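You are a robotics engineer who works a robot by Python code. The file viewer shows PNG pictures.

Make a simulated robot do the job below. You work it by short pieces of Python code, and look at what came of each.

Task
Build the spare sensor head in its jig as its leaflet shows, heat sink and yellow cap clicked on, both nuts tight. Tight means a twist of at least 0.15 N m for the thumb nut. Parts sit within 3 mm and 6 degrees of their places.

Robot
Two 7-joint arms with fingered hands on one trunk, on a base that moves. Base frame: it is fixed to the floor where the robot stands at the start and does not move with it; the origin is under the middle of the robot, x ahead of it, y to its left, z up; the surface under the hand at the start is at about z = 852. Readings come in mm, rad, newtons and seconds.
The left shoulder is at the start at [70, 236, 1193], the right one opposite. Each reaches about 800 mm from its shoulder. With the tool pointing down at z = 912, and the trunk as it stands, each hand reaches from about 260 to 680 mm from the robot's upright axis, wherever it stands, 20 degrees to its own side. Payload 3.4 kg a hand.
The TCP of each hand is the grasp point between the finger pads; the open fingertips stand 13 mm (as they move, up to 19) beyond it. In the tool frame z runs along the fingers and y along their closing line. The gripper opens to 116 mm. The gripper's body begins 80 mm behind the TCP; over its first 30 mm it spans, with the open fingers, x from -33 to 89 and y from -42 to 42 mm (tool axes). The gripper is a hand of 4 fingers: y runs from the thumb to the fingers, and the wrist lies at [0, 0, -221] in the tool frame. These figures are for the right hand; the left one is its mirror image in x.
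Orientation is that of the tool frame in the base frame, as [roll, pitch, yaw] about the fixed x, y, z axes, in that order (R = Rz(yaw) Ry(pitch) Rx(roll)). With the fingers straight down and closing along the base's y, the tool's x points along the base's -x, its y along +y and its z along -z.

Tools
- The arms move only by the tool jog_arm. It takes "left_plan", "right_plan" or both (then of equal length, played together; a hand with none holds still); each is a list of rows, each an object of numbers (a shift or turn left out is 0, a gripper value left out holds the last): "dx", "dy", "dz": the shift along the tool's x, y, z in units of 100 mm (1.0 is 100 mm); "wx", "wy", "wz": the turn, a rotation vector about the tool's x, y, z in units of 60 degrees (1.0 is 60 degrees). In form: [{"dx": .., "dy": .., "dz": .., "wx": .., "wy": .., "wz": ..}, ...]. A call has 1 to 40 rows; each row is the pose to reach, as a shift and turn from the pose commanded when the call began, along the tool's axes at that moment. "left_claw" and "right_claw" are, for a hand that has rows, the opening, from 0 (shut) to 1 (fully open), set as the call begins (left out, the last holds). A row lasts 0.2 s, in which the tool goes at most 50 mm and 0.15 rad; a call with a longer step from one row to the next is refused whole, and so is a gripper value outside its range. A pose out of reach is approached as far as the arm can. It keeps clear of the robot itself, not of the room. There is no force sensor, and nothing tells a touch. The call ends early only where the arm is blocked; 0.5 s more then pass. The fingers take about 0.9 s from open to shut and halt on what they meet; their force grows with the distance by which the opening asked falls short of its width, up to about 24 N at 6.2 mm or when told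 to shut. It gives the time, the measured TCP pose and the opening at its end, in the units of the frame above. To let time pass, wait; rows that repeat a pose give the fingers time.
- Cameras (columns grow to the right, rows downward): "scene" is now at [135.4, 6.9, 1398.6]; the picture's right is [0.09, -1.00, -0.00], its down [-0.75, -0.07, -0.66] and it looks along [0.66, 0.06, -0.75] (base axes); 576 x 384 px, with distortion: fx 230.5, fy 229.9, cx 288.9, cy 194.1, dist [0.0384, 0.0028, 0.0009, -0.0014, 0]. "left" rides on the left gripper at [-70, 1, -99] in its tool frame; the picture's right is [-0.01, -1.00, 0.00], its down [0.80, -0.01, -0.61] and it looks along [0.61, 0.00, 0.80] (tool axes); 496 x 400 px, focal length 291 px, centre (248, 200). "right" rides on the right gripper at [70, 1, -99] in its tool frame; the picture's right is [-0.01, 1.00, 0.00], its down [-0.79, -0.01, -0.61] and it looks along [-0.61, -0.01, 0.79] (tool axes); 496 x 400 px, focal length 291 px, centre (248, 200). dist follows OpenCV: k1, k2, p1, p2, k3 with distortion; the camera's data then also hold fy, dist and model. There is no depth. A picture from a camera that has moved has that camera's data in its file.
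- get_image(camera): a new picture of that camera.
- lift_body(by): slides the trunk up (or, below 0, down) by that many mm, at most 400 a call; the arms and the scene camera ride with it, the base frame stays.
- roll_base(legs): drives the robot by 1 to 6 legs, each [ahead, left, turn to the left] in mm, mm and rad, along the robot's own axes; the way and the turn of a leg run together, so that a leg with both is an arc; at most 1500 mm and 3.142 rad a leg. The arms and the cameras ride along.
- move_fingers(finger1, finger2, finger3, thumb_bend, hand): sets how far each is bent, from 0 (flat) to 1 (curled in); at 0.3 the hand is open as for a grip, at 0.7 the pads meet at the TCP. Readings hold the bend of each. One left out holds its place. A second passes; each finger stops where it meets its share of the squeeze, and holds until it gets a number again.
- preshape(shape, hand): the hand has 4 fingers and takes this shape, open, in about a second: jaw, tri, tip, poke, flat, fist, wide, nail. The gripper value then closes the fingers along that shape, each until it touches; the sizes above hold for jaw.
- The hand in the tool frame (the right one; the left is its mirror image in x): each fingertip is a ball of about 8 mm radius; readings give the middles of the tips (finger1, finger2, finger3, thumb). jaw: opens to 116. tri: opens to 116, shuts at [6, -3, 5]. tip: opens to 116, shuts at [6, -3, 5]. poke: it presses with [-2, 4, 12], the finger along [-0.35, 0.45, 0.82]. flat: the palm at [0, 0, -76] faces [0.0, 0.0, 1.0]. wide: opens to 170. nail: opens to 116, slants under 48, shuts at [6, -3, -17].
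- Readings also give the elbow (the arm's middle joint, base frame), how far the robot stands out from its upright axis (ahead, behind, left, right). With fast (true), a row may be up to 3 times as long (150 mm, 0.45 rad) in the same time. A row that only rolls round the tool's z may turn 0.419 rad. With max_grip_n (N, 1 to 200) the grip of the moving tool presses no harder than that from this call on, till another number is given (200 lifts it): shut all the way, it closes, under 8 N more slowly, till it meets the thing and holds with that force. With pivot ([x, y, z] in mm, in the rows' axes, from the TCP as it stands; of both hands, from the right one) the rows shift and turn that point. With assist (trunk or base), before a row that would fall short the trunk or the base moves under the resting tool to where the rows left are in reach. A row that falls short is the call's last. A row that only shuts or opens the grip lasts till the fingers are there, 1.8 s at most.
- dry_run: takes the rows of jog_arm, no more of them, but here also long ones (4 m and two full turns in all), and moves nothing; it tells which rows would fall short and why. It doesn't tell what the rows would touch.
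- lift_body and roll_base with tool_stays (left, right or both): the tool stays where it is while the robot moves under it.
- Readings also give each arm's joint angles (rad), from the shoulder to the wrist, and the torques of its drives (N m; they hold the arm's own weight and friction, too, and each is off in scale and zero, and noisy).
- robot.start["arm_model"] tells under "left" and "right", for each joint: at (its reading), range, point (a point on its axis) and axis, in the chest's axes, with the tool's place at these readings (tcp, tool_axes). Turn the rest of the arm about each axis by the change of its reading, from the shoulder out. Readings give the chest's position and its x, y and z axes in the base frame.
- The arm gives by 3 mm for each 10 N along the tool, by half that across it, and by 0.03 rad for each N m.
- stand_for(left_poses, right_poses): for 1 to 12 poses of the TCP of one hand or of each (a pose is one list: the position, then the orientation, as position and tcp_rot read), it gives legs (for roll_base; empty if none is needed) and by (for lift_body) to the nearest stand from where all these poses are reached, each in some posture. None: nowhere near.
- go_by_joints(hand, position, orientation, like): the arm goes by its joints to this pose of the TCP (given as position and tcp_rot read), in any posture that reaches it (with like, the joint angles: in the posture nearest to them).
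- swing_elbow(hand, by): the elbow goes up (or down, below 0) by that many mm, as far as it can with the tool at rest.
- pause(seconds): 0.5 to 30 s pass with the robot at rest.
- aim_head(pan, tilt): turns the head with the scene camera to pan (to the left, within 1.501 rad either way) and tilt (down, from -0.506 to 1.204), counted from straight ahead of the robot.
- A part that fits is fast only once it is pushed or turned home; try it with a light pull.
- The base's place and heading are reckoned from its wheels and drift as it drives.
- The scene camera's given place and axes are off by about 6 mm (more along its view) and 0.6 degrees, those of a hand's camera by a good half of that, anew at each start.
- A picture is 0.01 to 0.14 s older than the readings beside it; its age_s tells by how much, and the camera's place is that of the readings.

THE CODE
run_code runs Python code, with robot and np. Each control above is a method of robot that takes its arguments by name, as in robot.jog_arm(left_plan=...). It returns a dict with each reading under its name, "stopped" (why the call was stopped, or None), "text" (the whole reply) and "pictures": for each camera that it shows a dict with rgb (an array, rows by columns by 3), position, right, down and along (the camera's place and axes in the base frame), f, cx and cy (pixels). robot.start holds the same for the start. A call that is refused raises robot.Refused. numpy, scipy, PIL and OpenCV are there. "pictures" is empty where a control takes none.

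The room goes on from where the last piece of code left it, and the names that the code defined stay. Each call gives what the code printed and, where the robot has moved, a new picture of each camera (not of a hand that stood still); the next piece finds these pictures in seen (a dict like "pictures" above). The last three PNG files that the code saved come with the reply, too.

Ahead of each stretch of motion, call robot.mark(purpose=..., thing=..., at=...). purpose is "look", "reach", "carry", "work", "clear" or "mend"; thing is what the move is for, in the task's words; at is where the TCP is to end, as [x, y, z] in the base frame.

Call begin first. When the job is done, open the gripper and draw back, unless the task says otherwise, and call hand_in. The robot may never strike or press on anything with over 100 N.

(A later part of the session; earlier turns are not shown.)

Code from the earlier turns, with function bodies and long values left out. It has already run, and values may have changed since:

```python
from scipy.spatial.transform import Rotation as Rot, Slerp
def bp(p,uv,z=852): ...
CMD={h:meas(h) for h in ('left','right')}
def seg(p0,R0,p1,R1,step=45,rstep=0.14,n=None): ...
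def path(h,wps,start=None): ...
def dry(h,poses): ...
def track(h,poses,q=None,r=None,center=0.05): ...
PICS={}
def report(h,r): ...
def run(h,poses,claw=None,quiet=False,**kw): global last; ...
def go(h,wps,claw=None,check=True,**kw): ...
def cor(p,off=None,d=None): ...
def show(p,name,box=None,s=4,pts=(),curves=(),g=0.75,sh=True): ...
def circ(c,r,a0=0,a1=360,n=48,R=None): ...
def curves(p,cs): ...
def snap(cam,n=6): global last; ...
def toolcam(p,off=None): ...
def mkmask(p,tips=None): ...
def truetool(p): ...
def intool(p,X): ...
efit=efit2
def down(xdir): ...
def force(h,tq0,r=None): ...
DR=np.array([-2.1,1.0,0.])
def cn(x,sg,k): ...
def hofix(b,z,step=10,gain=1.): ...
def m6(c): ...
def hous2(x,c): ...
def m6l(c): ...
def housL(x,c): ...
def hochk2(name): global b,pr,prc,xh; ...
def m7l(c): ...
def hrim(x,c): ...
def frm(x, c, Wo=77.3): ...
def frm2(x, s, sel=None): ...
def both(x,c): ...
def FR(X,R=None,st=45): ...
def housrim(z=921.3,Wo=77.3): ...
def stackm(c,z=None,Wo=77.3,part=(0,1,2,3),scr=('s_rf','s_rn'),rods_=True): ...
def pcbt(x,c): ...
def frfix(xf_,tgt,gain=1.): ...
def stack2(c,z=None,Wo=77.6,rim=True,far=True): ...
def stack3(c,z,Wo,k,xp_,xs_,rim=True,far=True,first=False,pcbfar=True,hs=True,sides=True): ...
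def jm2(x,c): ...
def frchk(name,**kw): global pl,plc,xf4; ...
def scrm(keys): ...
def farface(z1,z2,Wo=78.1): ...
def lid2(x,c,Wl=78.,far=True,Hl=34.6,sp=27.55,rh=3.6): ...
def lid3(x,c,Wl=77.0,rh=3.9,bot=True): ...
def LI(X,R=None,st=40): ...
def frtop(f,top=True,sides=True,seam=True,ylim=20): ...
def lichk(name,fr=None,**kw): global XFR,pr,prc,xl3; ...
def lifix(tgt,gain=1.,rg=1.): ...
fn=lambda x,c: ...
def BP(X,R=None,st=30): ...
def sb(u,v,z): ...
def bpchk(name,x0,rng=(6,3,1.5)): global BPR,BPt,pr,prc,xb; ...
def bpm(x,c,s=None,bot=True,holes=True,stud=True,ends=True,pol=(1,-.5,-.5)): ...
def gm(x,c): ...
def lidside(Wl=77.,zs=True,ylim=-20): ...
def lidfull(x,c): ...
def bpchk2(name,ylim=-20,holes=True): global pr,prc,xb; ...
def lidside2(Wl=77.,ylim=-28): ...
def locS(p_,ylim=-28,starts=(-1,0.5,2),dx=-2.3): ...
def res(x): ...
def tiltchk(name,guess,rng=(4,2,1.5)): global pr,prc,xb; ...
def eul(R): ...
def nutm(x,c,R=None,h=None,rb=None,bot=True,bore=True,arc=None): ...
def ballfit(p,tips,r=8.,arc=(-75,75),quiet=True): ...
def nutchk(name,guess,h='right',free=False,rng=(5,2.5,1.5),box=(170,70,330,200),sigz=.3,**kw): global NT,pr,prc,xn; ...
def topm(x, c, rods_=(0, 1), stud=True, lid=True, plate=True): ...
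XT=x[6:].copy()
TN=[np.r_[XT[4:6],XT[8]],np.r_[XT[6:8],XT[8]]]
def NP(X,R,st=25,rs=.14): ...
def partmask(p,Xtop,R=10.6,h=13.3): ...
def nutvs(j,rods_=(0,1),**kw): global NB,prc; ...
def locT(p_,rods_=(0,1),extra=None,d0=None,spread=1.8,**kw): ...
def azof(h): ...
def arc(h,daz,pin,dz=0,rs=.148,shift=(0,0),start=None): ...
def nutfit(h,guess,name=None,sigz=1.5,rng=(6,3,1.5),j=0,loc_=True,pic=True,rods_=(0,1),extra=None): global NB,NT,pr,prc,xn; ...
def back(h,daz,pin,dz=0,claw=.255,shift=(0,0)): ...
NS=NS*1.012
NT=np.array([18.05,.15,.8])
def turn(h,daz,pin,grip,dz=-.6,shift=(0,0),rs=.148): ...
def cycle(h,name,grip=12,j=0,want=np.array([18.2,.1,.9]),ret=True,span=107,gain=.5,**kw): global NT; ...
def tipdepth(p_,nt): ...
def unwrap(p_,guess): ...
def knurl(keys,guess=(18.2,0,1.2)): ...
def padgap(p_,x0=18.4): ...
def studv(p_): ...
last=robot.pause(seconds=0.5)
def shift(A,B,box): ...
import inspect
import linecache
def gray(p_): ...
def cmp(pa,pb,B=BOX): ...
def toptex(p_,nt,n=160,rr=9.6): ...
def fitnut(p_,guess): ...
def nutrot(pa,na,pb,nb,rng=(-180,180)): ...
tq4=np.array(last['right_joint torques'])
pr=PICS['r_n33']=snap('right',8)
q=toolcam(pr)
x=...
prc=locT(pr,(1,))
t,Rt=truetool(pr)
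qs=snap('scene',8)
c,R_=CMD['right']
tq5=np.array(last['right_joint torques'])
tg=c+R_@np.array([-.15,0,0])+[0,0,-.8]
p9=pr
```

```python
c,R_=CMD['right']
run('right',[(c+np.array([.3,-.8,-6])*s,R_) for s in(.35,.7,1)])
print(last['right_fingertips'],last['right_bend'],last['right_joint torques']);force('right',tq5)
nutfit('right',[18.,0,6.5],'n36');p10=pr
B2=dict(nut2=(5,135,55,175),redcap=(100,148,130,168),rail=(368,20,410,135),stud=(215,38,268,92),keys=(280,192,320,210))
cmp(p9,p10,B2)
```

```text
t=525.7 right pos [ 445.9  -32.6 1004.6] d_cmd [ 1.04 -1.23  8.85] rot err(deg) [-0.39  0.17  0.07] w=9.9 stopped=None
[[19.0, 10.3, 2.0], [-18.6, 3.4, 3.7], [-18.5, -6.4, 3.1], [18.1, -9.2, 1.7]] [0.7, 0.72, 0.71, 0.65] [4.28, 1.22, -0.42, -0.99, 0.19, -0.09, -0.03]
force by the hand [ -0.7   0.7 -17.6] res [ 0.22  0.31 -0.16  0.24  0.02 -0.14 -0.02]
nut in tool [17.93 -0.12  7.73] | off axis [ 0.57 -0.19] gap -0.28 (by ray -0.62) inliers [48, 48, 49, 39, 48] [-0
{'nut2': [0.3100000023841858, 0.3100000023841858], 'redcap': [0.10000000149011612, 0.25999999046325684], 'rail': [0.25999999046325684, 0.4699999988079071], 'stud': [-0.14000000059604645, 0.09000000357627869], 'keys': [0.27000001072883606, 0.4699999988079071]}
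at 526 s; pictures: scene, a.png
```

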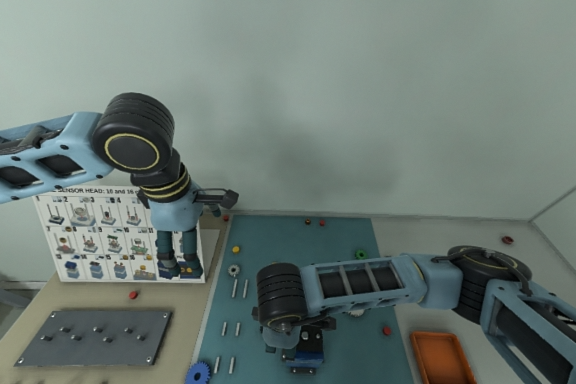

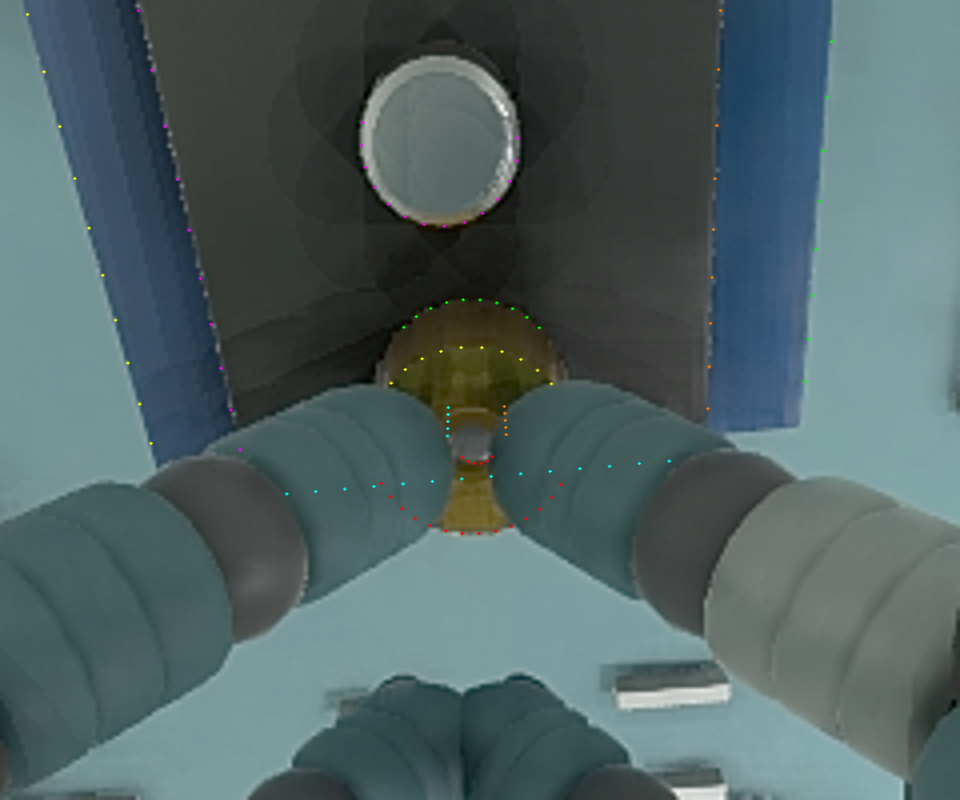

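```python
c,R_=CMD['right']
run('right',[(c+np.array([.55,-1.5,-11])*s,R_) for s in(.25,.5,.75,1)])
print(last['right_fingertips'],last['right_bend'],last['right_joint torques']);force('right',tq5)
nutfit('right',[18.,0,7.],'n37');p11=pr
cmp(p10,p11,B2)
```

```text
t=527.2 right pos [ 447.2  -31.9 1004.8] d_cmd [ 1.79  0.97 20.05] rot err(deg) [-1.48  0.23  0.06] w=10.3 stopped=stopped in row 4 (right hand): the arm was blocked; the commanded pose is now the measured one
time_s: 527.2
left_position: [548.9, 131.0, 1191.7]
left_tcp_rot: [3.132, -0.002, 1.6]
left_grip_width: 105.3
left_shape: jaw
left_bend: [0.34, 0.34, 0.34, 0.34]
left_fingertips: [[-19.3, 59.9, 5.7], [19.2, 59.9, 6.0], [19.2, -59.6, 5.2], [-18.9, -61.0, 5.1]]
left_joint angles: [1.546, 1.082, -1.335, 2.328, 1.7, -1.735, 1.285]
left_joint torques: [8.13, -0.15, 6.3, -0.02, 0.1, -0.08, 0.03]
left_elbow: [424.7, 404.0, 1361.7]
right_position: [447.2, -31.9, 1004.8]
right_tcp_rot: [3.139, -0.026, -1.622]
right_grip_width: 10.3
right_shape: jaw
right_bend: [0.69, 0.72, 0.71, 0.66]
right_fingertips: [[19.0, 10.3, 2.0], [-18.6, 3.4, 3.7], [-18.5, -6.4, 3.1], [18.2, -9.3, 1.2]]
right_joint angles: [0.977, 0.222, -1.607, 2.068, -2.155, 1.719, 1.869]
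right_joint torques: [7.87, 0.81, 3.81, 0.92, -0.64, 1.41, -0.03]
right_elbow: [498.9, -329.4, 1205.1]
right joints allow a turn about the tool's z of: [1.396, -5.061]
trunk travel left (down, up): [-866.0, 74.0]
robot x, y, heading: [200.9, -63.2, -0.001]
stands out: [417.0, 263.0, 531.0, 324.0]
chest position: [204.2, -57.4, 1358.3]
chest axes: [[1.0, 0.0001, -0.0021], [-0.0001, 1.0, -0.0017], [0.0021, 0.0017, 1.0]]
head pan, tilt: [0.087, 0.843]
stopped in row 4 (right hand): the arm was blocked; the commanded pose is now the measured one
[[19.0, 10.3, 2.0], [-18.6, 3.4, 3.7], [-18.5, -6.4, 3.1], [18.2, -9.3, 1.2]] [0.69, 0.72, 0.71, 0.66] [7.87, 0.81, 3.81, 0.92, -0.64, 1.41, -0.03]
force by the hand [ 2.6 -5.1 -0.6] res [-0.37 -0.21 -0.12  0.37 -0.31  0.17 -0.09]
nut in tool [17.74  0.59  7.78] | off axis [ 0.68 -0.05] gap -0.54 (by ray -0.61) inliers [50, 51, 51, 41, 50] [-0
{'nut2': [1.0, 3.299999952316284], 'redcap': [0.550000011920929, 3.369999885559082], 'rail': [0.4099999964237213, 4.159999847412109], 'stud': [2.369999885559082, 0.18000000715255737], 'keys': None}
at 527 s; pictures: scene, a.png
```

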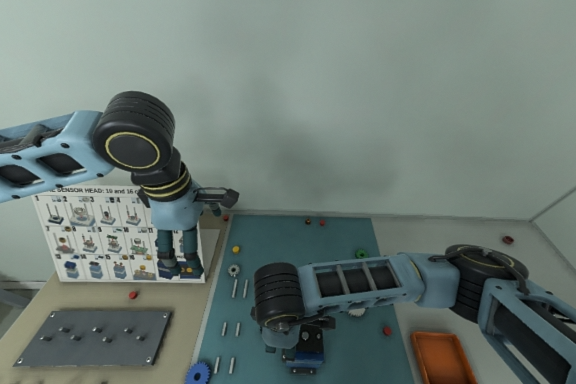

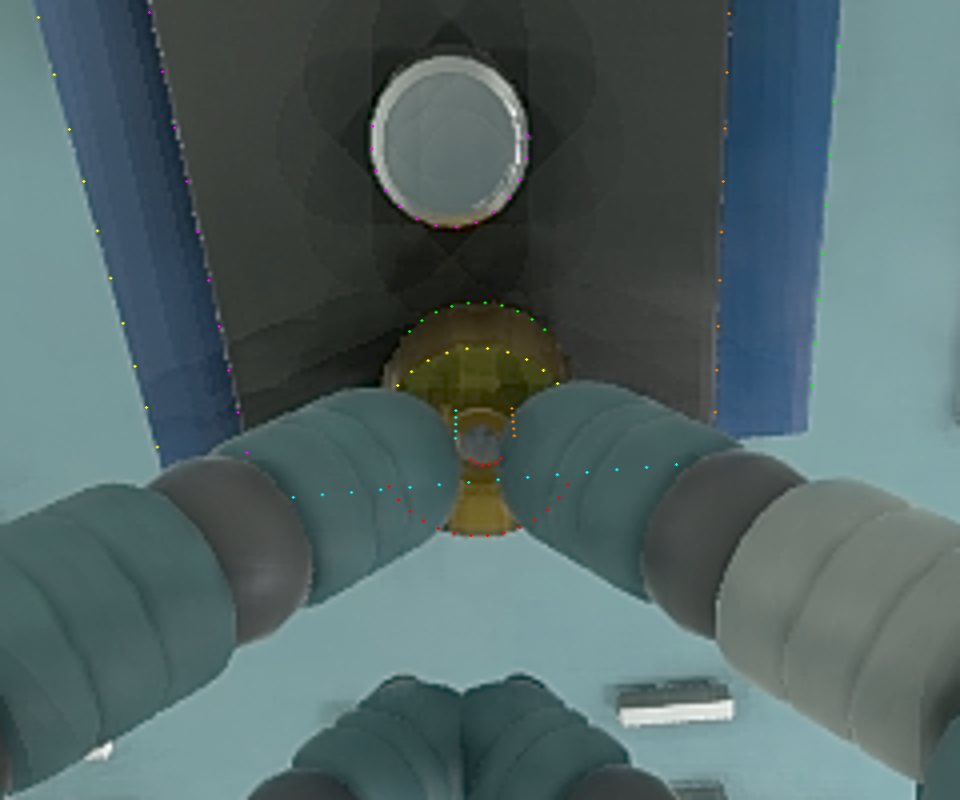

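```python
c,Rm=CMD['right'];R0=R_.copy();piv=np.array([17.8,.4,8.])
P=c+Rm@piv;Rv=Rot.from_matrix(Rm@R0.T).as_rotvec();print(np.degrees(Rv))
Rt_=Rot.from_rotvec([np.radians(1.0),0,0]).as_matrix()@Rm
ps=[]
for s in(.3,.6,.85,1):
    R1=Rot.from_rotvec([np.radians(1.0)*s,0,0]).as_matrix()@Rm;ps.append((P+np.array([-.3,-1.8,-13.5])*s-R1@piv,R1))
run('right',ps)
print(last['right_fingertips'],last['right_bend'],last['right_joint torques']);force('right',tq5)
nutfit('right',[18.,0,7.5],'n38');p12=pr
cmp(p10,p12,B2)
```

```text
[-1.48  0.23  0.06]
t=528.3 right pos [ 447.6  -32.3 1004.8] d_cmd [ 0.7   1.53 13.19] rot err(deg) [-0.09 -0.23  0.12] w=11.7 stopped=None
[[18.4, 9.6, 1.4], [-18.6, 3.4, 3.7], [-18.5, -6.4, 3.1], [18.2, -9.3, 1.2]] [0.7, 0.72, 0.71, 0.65] [1.81, 4.53, -3.87, -3.22, 0.0, 0.67, -0.07]
force by the hand [  0.1  -1.7 -30.2] res [-0.26  0.64  0.03  0.69 -0.18 -0.14 -0.07]
nut in tool [17.41  0.16  8.05] | off axis [0.66 0.23] gap -1.08 (by ray -0.54) inliers [48, 48, 48, 37, 48] [-0
{'nut2': [0.17000000178813934, 0.2800000011920929], 'redcap': [0.25999999046325684, 0.5], 'rail': [0.7900000214576721, 1.2899999618530273], 'stud': [1.159999966621399, 0.5699999928474426], 'keys': [0.6000000238418579, 0.9700000286102295]}
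at 528 s; pictures: scene, a.png
```

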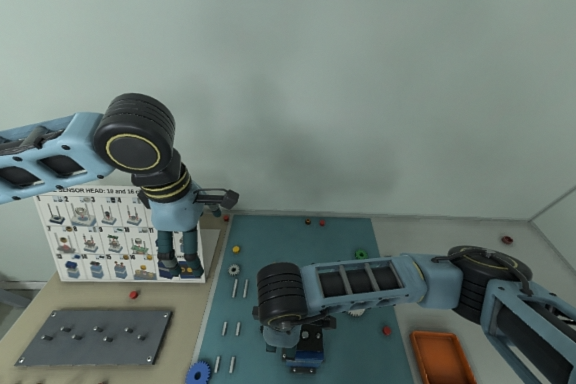

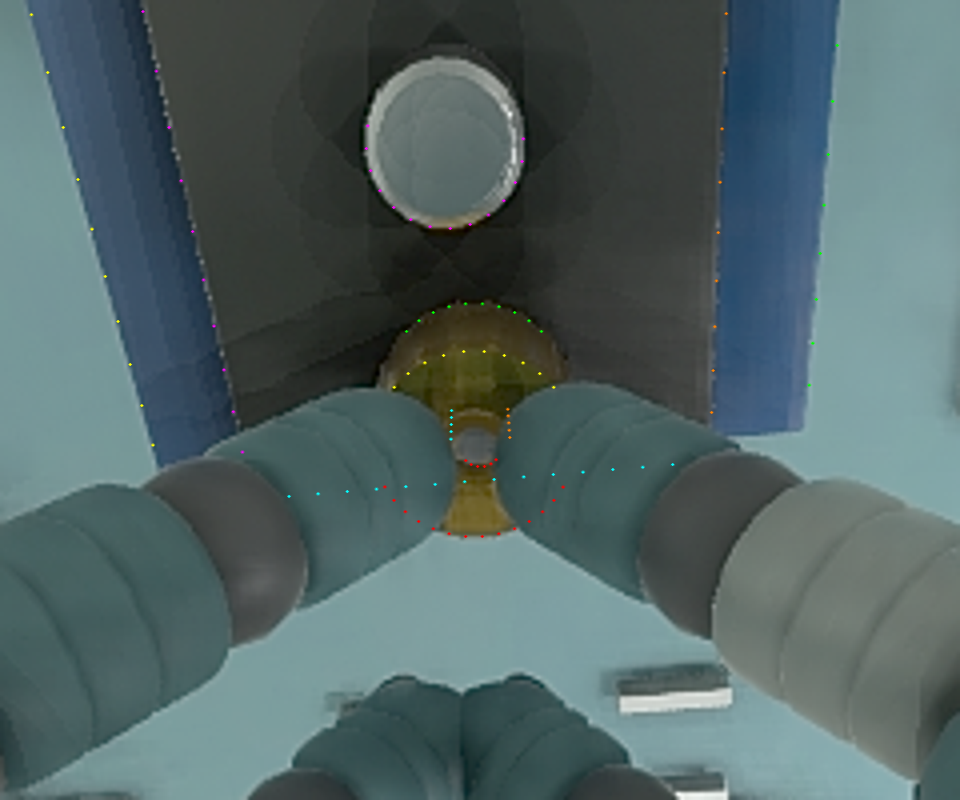

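```python
tq6=np.array(last['right_joint torques'])
run('right',arc('right',-24,[17.6,.2,8],rs=.11))
print(last['right_fingertips'],last['right_bend'],last['right_joint torques'],last['right_joint angles']);force('right',tq5)
nutfit('right',[17.6,0,7.8],'n39');p13=pr
```

```text
t=529.6 right pos [ 452.8  -36.6 1004.6] d_cmd [-1.17 -0.78 12.99] rot err(deg) [-0.05  0.09  1.02] w=11.8 stopped=None
[[18.4, 9.6, 1.4], [-18.6, 3.4, 3.7], [-18.5, -6.4, 3.1], [16.8, -9.6, 0.0]] [0.7, 0.72, 0.71, 0.65] [0.6, 4.28, -3.37, -2.76, -0.31, -0.06, 0.47] [0.899, 0.255, -1.538, 2.066, -2.204, 1.747, 2.197]
force by the hand [  0.    1.4 -31.4] res [-0.81  0.9   0.01  1.45 -0.49 -0.15  0.48]
nut in tool [16.72  0.46  6.73] | off axis [ 0.67 -0.01] gap -0.52 (by ray 0.04) inliers [41, 42, 10, 41, 41] [-1
at 530 s; pictures: scene, right, a.png
```

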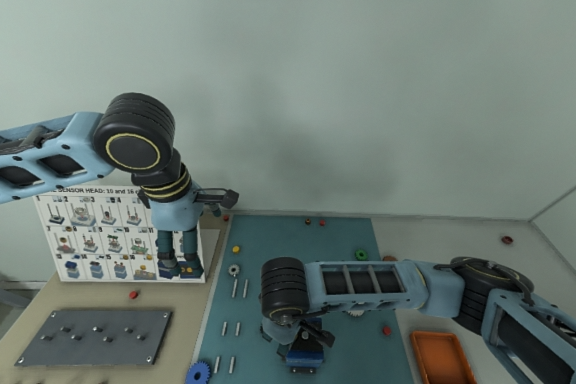

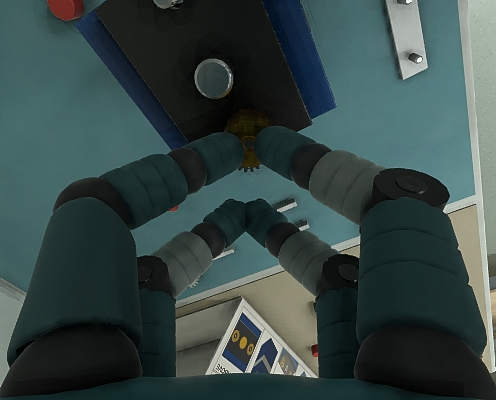

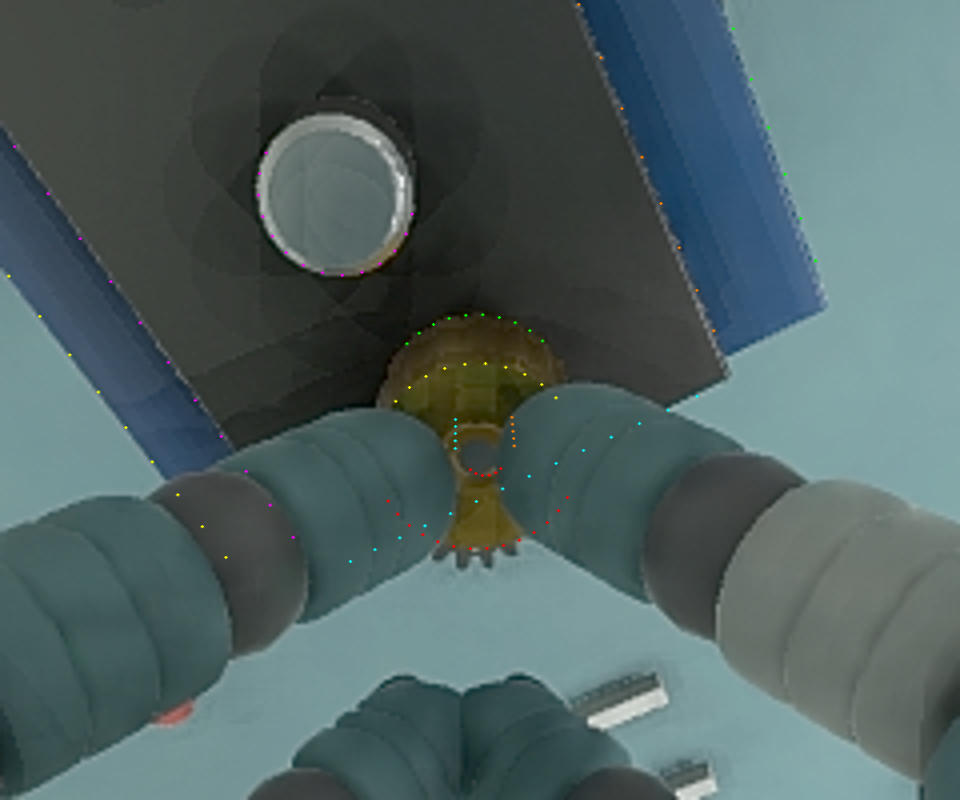

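```python
robot.mark(purpose='clear',thing='thumb nut',at=[453,-37,1006])
c,R_=CMD['right']
run('right',[(c+np.array([0,.5,13.5])*s,R_) for s in(.4,.8,1)])
print(last['right_fingertips'],last['right_joint torques']);force('right',tq5)
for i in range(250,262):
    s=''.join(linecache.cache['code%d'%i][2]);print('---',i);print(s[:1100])
```

```text
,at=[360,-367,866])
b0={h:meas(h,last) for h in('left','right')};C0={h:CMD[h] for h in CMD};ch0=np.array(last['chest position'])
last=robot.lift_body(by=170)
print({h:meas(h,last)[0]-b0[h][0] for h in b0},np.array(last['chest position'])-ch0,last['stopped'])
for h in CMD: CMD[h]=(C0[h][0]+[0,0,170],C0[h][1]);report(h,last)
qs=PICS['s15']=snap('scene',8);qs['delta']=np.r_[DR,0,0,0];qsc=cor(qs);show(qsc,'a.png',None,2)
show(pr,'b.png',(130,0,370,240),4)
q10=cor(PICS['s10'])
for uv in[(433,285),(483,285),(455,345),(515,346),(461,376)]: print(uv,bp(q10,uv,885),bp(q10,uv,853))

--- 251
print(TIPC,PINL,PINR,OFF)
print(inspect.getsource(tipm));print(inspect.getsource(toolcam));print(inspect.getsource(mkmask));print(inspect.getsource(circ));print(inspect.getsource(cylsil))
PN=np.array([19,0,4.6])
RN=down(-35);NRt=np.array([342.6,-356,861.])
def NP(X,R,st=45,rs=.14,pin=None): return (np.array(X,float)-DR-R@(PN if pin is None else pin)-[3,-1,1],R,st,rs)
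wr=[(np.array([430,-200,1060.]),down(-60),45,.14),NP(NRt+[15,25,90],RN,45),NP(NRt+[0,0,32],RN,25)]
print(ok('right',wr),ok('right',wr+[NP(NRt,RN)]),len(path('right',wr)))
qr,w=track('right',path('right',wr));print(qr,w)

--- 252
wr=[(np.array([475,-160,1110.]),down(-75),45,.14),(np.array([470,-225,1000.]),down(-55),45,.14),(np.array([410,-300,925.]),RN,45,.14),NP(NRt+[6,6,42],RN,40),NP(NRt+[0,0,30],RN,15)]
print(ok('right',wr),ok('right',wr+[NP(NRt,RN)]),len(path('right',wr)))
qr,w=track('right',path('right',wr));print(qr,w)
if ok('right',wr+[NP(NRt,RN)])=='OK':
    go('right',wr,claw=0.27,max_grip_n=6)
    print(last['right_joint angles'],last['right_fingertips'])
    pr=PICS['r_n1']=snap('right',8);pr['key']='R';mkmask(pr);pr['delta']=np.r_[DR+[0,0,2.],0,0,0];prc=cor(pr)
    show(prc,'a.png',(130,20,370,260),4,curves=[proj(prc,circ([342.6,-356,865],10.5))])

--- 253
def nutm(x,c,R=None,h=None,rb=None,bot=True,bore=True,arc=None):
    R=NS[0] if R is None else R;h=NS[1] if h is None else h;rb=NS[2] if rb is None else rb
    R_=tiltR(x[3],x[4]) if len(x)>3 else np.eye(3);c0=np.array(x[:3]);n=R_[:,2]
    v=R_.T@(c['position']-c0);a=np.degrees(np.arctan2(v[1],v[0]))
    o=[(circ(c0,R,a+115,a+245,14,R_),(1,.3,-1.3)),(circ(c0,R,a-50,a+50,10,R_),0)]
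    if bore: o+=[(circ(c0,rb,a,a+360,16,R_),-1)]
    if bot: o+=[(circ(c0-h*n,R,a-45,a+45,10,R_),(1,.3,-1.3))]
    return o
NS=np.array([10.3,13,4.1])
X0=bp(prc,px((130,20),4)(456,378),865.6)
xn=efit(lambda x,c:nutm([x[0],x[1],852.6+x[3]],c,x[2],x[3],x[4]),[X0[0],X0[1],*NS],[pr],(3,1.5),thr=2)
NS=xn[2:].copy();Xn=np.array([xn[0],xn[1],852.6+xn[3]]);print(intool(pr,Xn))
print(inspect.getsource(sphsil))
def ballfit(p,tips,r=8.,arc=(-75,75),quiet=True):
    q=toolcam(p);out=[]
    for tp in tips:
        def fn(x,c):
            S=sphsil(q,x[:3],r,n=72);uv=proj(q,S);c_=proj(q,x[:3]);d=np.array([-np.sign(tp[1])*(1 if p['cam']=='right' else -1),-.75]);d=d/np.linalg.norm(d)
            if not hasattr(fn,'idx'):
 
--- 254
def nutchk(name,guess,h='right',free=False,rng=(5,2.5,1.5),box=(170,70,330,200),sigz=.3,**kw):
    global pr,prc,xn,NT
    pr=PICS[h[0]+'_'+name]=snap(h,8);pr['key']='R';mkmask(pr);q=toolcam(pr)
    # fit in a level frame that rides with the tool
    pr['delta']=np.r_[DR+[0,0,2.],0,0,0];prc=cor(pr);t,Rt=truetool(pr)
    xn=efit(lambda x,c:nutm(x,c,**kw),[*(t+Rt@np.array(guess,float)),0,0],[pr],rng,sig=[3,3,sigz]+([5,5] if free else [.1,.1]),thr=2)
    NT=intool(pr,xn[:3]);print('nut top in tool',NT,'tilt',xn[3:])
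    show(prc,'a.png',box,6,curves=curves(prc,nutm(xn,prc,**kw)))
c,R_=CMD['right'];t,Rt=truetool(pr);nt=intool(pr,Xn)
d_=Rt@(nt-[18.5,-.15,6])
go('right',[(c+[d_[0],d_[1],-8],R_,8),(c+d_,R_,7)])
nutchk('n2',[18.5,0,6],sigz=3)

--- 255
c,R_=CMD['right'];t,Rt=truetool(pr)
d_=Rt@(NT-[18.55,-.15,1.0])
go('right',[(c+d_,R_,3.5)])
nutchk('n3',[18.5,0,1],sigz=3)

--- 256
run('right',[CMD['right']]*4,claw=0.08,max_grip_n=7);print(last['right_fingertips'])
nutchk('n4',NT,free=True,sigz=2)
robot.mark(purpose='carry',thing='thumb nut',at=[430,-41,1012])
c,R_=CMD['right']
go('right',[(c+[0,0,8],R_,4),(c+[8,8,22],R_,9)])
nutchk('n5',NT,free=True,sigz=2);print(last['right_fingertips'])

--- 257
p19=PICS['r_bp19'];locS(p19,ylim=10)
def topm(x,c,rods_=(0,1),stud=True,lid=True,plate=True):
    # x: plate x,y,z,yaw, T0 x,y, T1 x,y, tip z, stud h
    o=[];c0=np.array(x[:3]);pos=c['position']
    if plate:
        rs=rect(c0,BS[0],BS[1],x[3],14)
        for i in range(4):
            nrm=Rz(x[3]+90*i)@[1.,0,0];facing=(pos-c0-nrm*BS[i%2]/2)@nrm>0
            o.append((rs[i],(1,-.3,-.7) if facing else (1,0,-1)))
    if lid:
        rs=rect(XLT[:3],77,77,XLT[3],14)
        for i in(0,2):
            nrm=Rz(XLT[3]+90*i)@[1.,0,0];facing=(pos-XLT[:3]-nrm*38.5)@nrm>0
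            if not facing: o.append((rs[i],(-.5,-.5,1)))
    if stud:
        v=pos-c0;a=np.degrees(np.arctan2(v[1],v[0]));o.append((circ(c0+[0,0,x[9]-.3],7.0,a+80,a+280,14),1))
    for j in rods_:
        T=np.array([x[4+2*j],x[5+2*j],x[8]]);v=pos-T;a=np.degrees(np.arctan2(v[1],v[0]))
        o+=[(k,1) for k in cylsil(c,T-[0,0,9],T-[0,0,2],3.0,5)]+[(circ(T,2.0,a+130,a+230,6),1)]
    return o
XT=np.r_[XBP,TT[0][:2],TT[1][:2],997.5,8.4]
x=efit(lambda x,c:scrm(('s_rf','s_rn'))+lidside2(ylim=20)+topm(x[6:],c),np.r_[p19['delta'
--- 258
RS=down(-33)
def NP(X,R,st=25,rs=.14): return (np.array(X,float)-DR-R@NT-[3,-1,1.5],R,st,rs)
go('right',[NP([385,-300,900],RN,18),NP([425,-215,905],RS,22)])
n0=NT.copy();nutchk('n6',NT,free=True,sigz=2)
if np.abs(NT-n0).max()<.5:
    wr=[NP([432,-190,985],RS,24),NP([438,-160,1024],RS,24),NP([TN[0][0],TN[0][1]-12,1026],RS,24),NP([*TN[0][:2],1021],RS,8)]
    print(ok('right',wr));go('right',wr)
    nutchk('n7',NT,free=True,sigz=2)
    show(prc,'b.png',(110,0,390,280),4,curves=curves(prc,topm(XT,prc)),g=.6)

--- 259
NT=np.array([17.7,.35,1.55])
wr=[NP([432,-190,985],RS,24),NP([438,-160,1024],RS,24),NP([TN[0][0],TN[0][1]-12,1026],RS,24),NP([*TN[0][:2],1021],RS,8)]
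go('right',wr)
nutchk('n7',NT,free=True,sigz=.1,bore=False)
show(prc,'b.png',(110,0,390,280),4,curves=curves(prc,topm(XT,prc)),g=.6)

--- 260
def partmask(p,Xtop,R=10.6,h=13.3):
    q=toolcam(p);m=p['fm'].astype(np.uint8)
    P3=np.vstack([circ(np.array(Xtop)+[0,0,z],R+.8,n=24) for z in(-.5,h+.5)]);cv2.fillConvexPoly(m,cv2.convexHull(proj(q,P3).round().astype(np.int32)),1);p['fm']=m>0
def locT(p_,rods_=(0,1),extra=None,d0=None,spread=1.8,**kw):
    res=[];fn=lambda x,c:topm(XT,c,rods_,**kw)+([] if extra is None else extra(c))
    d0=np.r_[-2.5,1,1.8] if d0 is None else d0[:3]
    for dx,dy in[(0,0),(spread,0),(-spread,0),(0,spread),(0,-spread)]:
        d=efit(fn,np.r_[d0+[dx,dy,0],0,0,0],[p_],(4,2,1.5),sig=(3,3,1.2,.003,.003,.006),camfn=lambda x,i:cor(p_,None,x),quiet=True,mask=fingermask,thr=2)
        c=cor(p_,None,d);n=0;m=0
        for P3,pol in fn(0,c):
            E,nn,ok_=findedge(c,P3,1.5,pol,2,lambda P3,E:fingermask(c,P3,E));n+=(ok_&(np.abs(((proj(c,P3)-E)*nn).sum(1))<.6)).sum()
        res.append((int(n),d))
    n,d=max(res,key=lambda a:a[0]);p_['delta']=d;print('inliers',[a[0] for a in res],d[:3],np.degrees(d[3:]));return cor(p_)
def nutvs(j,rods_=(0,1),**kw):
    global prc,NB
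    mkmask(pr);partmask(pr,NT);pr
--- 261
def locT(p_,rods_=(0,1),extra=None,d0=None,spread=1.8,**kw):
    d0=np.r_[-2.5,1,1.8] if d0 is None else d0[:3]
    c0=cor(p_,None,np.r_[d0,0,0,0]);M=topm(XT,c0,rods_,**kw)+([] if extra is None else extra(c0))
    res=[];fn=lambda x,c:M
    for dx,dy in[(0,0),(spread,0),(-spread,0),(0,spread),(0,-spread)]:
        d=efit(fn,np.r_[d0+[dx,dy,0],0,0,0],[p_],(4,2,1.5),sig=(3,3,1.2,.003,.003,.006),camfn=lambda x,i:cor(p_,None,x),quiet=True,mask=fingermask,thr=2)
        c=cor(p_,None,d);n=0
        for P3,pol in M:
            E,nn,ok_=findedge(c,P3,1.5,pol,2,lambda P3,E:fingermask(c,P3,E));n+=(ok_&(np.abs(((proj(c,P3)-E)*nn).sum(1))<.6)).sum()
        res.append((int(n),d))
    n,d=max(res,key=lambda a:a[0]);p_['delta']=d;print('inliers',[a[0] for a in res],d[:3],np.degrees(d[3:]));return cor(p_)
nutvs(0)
at 531 s; pictures: scene
```

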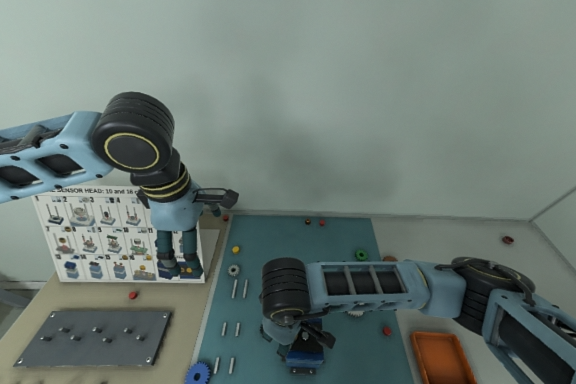

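```python
report('right',last);print(last['right_fingertips'],last['right_joint torques']);force('right',tq5)
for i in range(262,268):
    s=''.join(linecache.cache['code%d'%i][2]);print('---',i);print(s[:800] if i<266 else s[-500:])
p9c=cor(PICS['r_n35']);print('nut2',bp(p9c,(27,153),865.8))
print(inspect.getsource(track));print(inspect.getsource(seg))
N2=np.array([651,18,865.8]);NT=np.array([18.4,0,1.4])
for az in(20,45,70,95,120):
    w_=[NP([460,-40,1050],down(-100),45),NP([560,-10,1000],down((az-100)/2),45),NP(N2+[0,0,30],down(az),45),NP(N2,down(az))]
    print(az,len(path('right',w_)),track('right',path('right',w_)))
for az in(146,92,38):
    w_=[NP([460,-40,1050],down(-100),45),NP([446,-106,1030],down((az-100)/2),45),NP([446,-106,999],down(az),45)]
    print(az,len(path('right',w_)),track('right',path('right',w_)))
```

```text
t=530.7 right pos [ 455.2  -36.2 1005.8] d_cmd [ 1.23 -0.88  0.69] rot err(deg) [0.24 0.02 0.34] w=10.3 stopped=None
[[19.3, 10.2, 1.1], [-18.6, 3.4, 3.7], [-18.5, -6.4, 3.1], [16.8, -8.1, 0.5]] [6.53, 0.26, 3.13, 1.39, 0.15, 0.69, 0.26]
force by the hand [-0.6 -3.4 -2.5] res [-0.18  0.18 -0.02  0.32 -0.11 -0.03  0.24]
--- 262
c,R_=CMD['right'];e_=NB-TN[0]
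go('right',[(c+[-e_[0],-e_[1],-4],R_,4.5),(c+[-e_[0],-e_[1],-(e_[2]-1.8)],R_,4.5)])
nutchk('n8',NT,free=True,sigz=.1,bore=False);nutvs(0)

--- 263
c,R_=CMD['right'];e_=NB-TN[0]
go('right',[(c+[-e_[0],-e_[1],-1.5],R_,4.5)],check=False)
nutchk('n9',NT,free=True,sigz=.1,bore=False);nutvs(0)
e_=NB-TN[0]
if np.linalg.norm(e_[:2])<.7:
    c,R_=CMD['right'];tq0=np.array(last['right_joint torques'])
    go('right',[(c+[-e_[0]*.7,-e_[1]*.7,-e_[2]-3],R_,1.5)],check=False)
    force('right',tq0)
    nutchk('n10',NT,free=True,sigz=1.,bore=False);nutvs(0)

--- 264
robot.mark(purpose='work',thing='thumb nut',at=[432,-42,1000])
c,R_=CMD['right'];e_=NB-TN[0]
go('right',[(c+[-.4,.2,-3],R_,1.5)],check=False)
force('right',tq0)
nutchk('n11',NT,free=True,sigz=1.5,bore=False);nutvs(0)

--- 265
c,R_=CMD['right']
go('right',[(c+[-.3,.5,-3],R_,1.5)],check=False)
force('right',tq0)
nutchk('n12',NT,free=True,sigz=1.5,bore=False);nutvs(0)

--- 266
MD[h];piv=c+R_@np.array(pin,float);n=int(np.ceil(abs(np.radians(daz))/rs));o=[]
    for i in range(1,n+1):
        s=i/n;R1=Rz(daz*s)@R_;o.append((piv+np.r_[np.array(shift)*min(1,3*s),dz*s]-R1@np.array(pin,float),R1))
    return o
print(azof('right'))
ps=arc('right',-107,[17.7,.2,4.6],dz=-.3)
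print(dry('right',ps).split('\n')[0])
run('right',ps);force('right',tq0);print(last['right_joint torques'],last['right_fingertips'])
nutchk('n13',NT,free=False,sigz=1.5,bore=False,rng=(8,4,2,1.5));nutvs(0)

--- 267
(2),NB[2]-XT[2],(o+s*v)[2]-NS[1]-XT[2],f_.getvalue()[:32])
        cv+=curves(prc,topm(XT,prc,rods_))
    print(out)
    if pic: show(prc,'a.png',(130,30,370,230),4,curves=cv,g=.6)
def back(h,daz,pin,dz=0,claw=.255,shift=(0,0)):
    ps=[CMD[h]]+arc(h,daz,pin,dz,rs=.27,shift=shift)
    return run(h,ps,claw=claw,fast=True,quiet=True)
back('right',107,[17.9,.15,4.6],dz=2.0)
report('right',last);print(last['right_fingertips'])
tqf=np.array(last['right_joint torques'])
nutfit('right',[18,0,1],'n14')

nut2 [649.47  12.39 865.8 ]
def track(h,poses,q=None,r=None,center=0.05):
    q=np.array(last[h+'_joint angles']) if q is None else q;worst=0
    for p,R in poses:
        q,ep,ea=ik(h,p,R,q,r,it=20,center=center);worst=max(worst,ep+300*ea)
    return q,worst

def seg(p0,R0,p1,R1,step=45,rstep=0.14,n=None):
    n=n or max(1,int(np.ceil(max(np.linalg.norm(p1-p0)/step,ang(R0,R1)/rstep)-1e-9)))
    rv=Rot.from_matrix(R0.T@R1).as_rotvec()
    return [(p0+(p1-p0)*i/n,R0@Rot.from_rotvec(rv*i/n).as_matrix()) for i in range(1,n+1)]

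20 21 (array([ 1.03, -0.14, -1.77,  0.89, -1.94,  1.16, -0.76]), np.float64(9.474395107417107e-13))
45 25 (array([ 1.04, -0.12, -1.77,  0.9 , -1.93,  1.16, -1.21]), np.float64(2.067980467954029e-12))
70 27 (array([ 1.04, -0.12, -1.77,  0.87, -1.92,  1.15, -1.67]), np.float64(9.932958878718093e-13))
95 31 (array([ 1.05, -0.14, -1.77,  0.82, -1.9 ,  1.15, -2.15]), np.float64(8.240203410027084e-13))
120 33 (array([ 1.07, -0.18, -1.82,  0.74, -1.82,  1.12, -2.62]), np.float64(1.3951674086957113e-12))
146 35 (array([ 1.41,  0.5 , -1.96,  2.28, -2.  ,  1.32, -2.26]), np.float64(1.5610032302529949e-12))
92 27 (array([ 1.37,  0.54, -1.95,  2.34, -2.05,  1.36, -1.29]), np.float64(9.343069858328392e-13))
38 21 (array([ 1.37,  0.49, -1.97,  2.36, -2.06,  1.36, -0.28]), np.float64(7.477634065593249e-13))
at 531 s; pictures: none, as the robot has not moved
```

```python
c,R_=CMD['right']
run('right',[(c+[0,0,1],R_),(c+[0,0,6],R_),(c+[0,0,18],R_)],claw=0.27,max_grip_n=7,quiet=True)
pr=PICS['r_n40']=snap('right',6);pr['key']='R';mkmask(pr)
robot.mark(purpose='reach',thing='thumb nut',at=[637,3,896])
N2=np.array([650,15,865.8]);NT=np.array([18.4,0,1.4]);RN=down(45)
wr=[NP([490,-50,1028],down(-85),45,.2),NP([555,-35,1010],down(-40),45,.2),NP([632,3,935],down(25),45,.2),NP(N2+[0,0,32],RN,25,.14)]
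ps=path('right',wr);print(len(ps),dry('right',ps).split('\n')[0],dry('right',path('right',wr+[NP(N2,RN)])).split('\n')[0])
nutfit('right',[17,0,26],'n40',sigz=3)
```

```text
16 every row is in reach every row is in reach
nut in tool [16.92  0.46 23.18] | off axis [ 0.58 -0.44] gap 0.82 (by ray 0.47) inliers [55, 55, 55, 55, 55] [-1
at 533 s; pictures: scene, right, a.png
```

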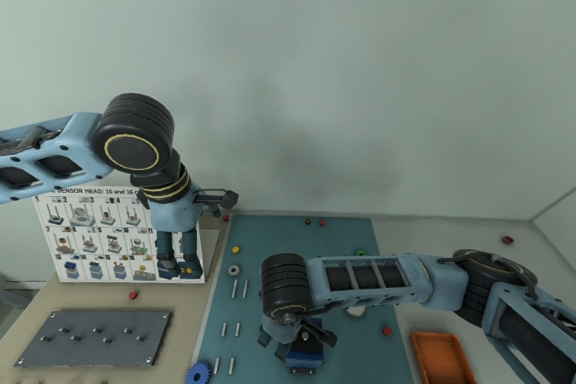

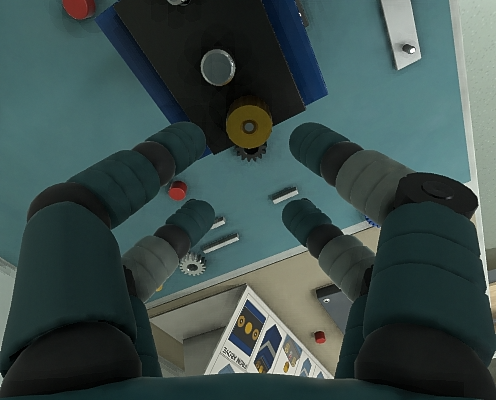

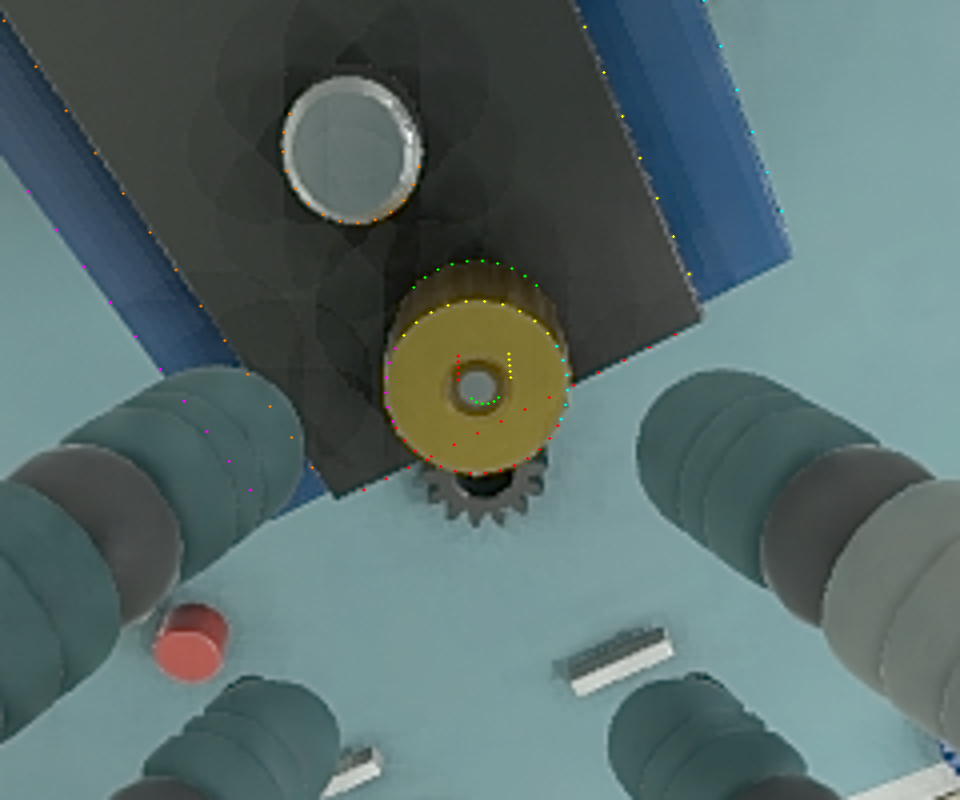

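```python
run('right',ps,fast=True)
print(last['right_joint angles'],last['right_fingertips'])
pr=PICS['r_m1']=snap('right',8);pr['key']='R';mkmask(pr);pr['delta']=np.r_[DR+[0,0,2.],0,0,0];prc=cor(pr)
a=pr['rgb'].astype(float);m=((a[...,0]-a[...,2])>35)&(a[...,1]>.6*a[...,0]);m[:,:170]=0;m[:,330:]=0;m[240:]=0
yy,xx=np.nonzero(m);X0=bp(prc,(xx.mean(),yy.mean()+3),865.8);print(X0)
xn=efit(lambda x,c:nutm(x,c),X0,[pr],(4,2,1.5),sig=[5,5,1.],thr=2);Xn=xn.copy();nt=intool(pr,Xn);print(Xn,nt)
show(prc,'a.png',(130,20,370,260),4,curves=curves(prc,nutm(xn,prc)))
```

```text
t=536.3 right pos [637.2   2.5 896.4] d_cmd [ 1.11  0.51 -1.3 ] rot err(deg) [ 0.18 -0.31 -0.02] w=32.0 stopped=None
[1.141, -0.056, -1.817, 1.066, -1.868, 1.18, -1.121] [[18.7, 23.1, 5.4], [-18.8, 24.8, 4.0], [-18.4, -23.2, 3.3], [19.4, -24.0, 5.1]]
[651.1   17.32 865.8 ]
fit [651.8   17.99 866.4 ] n 40 of 50 med px 0.1 inl 0.85
[651.8   17.99 866.4 ] [23.73  1.24 30.81]
at 536 s; pictures: scene, right, a.png
```

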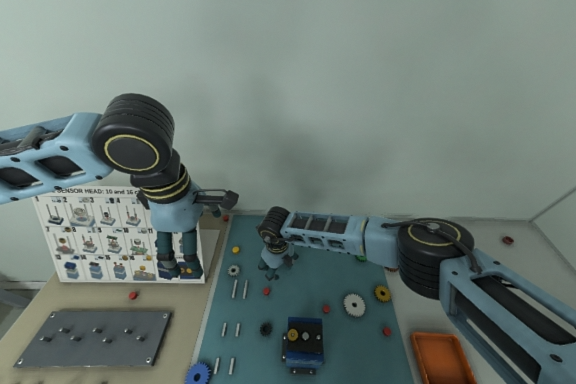

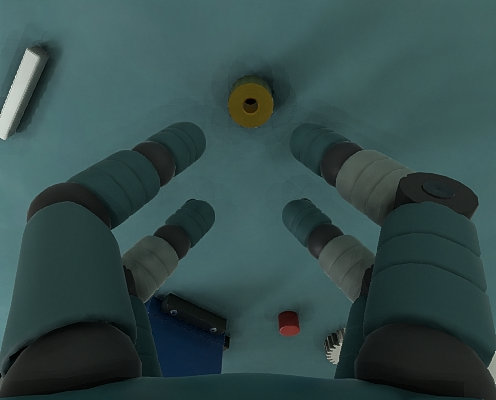

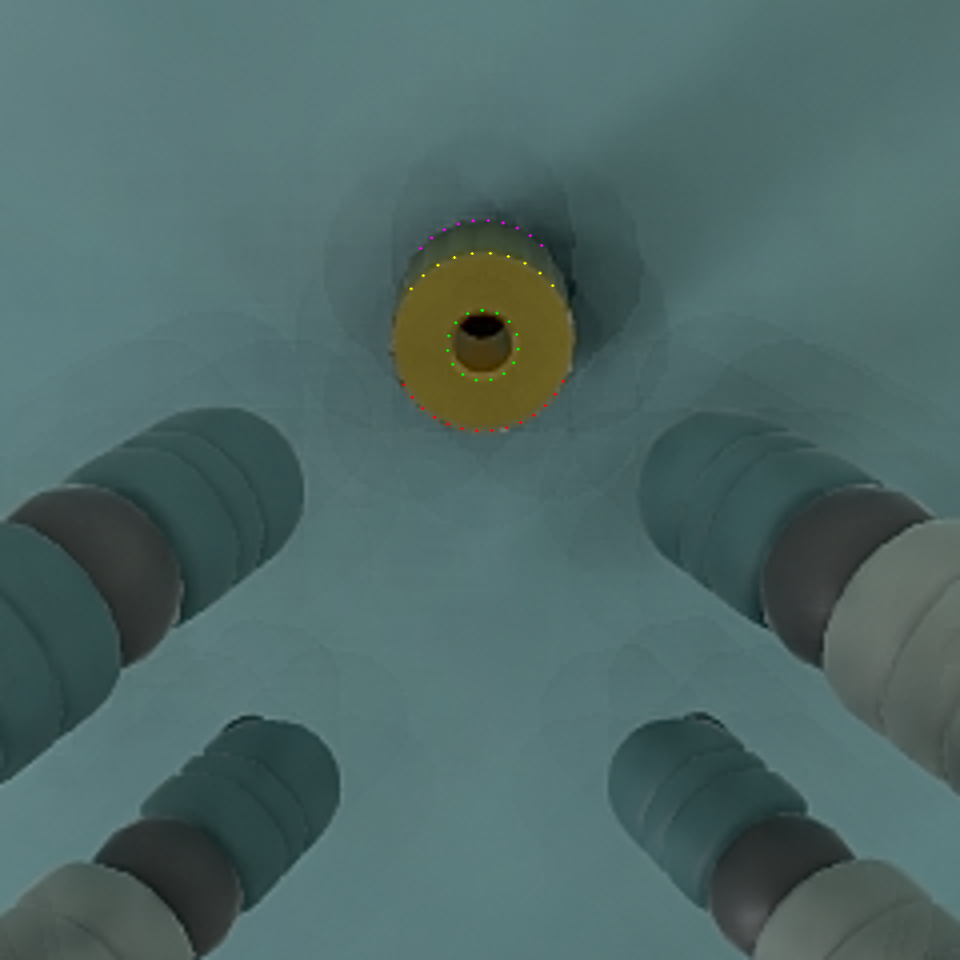

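```python
c,R_=CMD['right'];t,Rt=truetool(pr)
d_=Rt@(nt+[-.15,0,.3]-[18.5,-.15,3.2])
go('right',[(c+[d_[0],d_[1],-11],R_,12),(c+d_,R_,7)])
nutchk('m2',[18.5,0,3.2],sigz=3)
```

```text
t=537.6 right pos [643.1   6.6 869.5] d_cmd [ 2.43  1.94 -0.3 ] rot err(deg) [ 0.18 -0.31 -0.14] w=32.0 stopped=None
fit [653.07  18.61 866.93  -0.01   0.01] n 41 of 50 med px 0.06 inl 0.93
nut top in tool [16.82  0.3   3.75] tilt [-0.01  0.01]
at 538 s; pictures: scene, right, a.png
```

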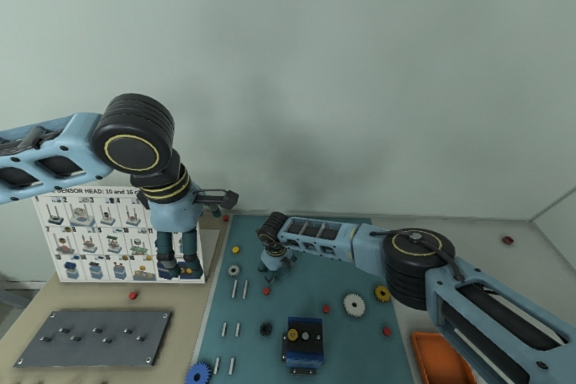

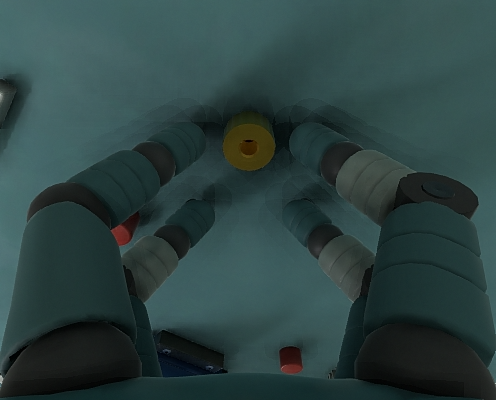

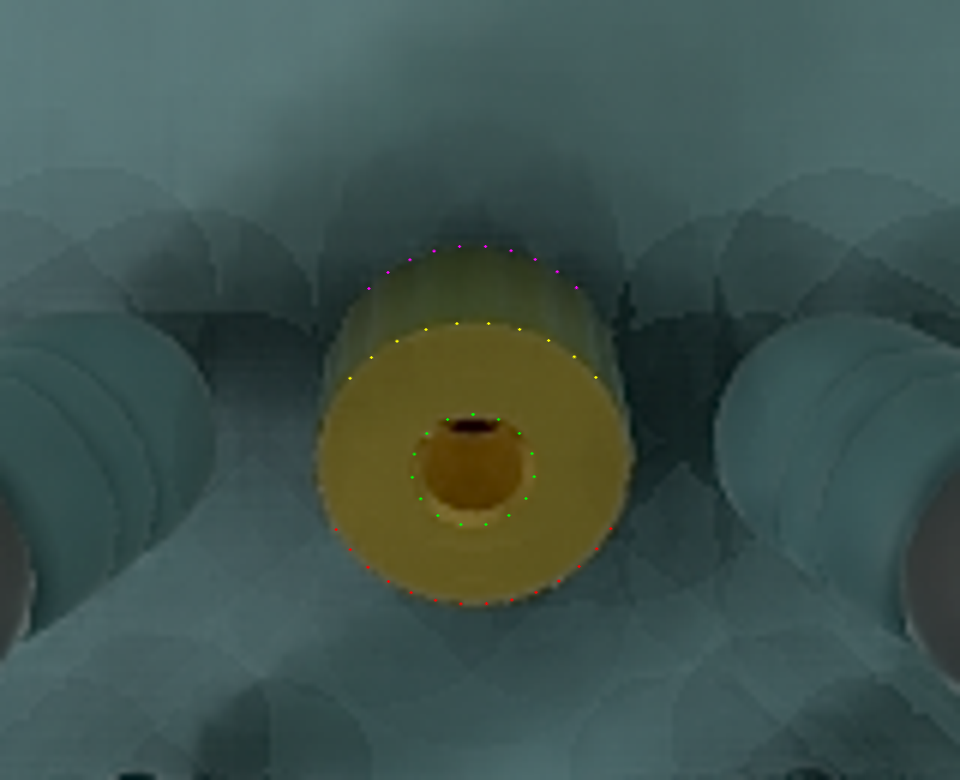

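```python
c,R_=CMD['right'];t,Rt=truetool(pr)
d_=Rt@(NT-[18.55,-.15,1.0])
go('right',[(c+d_,R_,3.5)])
nutchk('m3',[18.5,0,1],sigz=3)
print('first nut at this point:',fitnut(PICS['r_n3'],[18.5,0,1.2]),'after closing',fitnut(PICS['r_n4'],[18.3,0,1.4]),' now',fitnut(pr,NT))
```

```text
t=539.0 right pos [641.4   4.6 865.9] d_cmd [ 1.63  1.47 -1.14] rot err(deg) [ 0.31 -0.26 -0.19] w=32.0 stopped=None
fit [651.92  17.91 867.67  -0.     0.01] n 42 of 50 med px 0.1 inl 0.98
nut top in tool [19.   -0.25  1.23] tilt [-0.    0.01]
first nut at this point: [17.97  0.08  2.12] after closing [17.53  0.6   1.84]  now [19.27 -0.17  0.69]
at 539 s; pictures: scene, a.png
```

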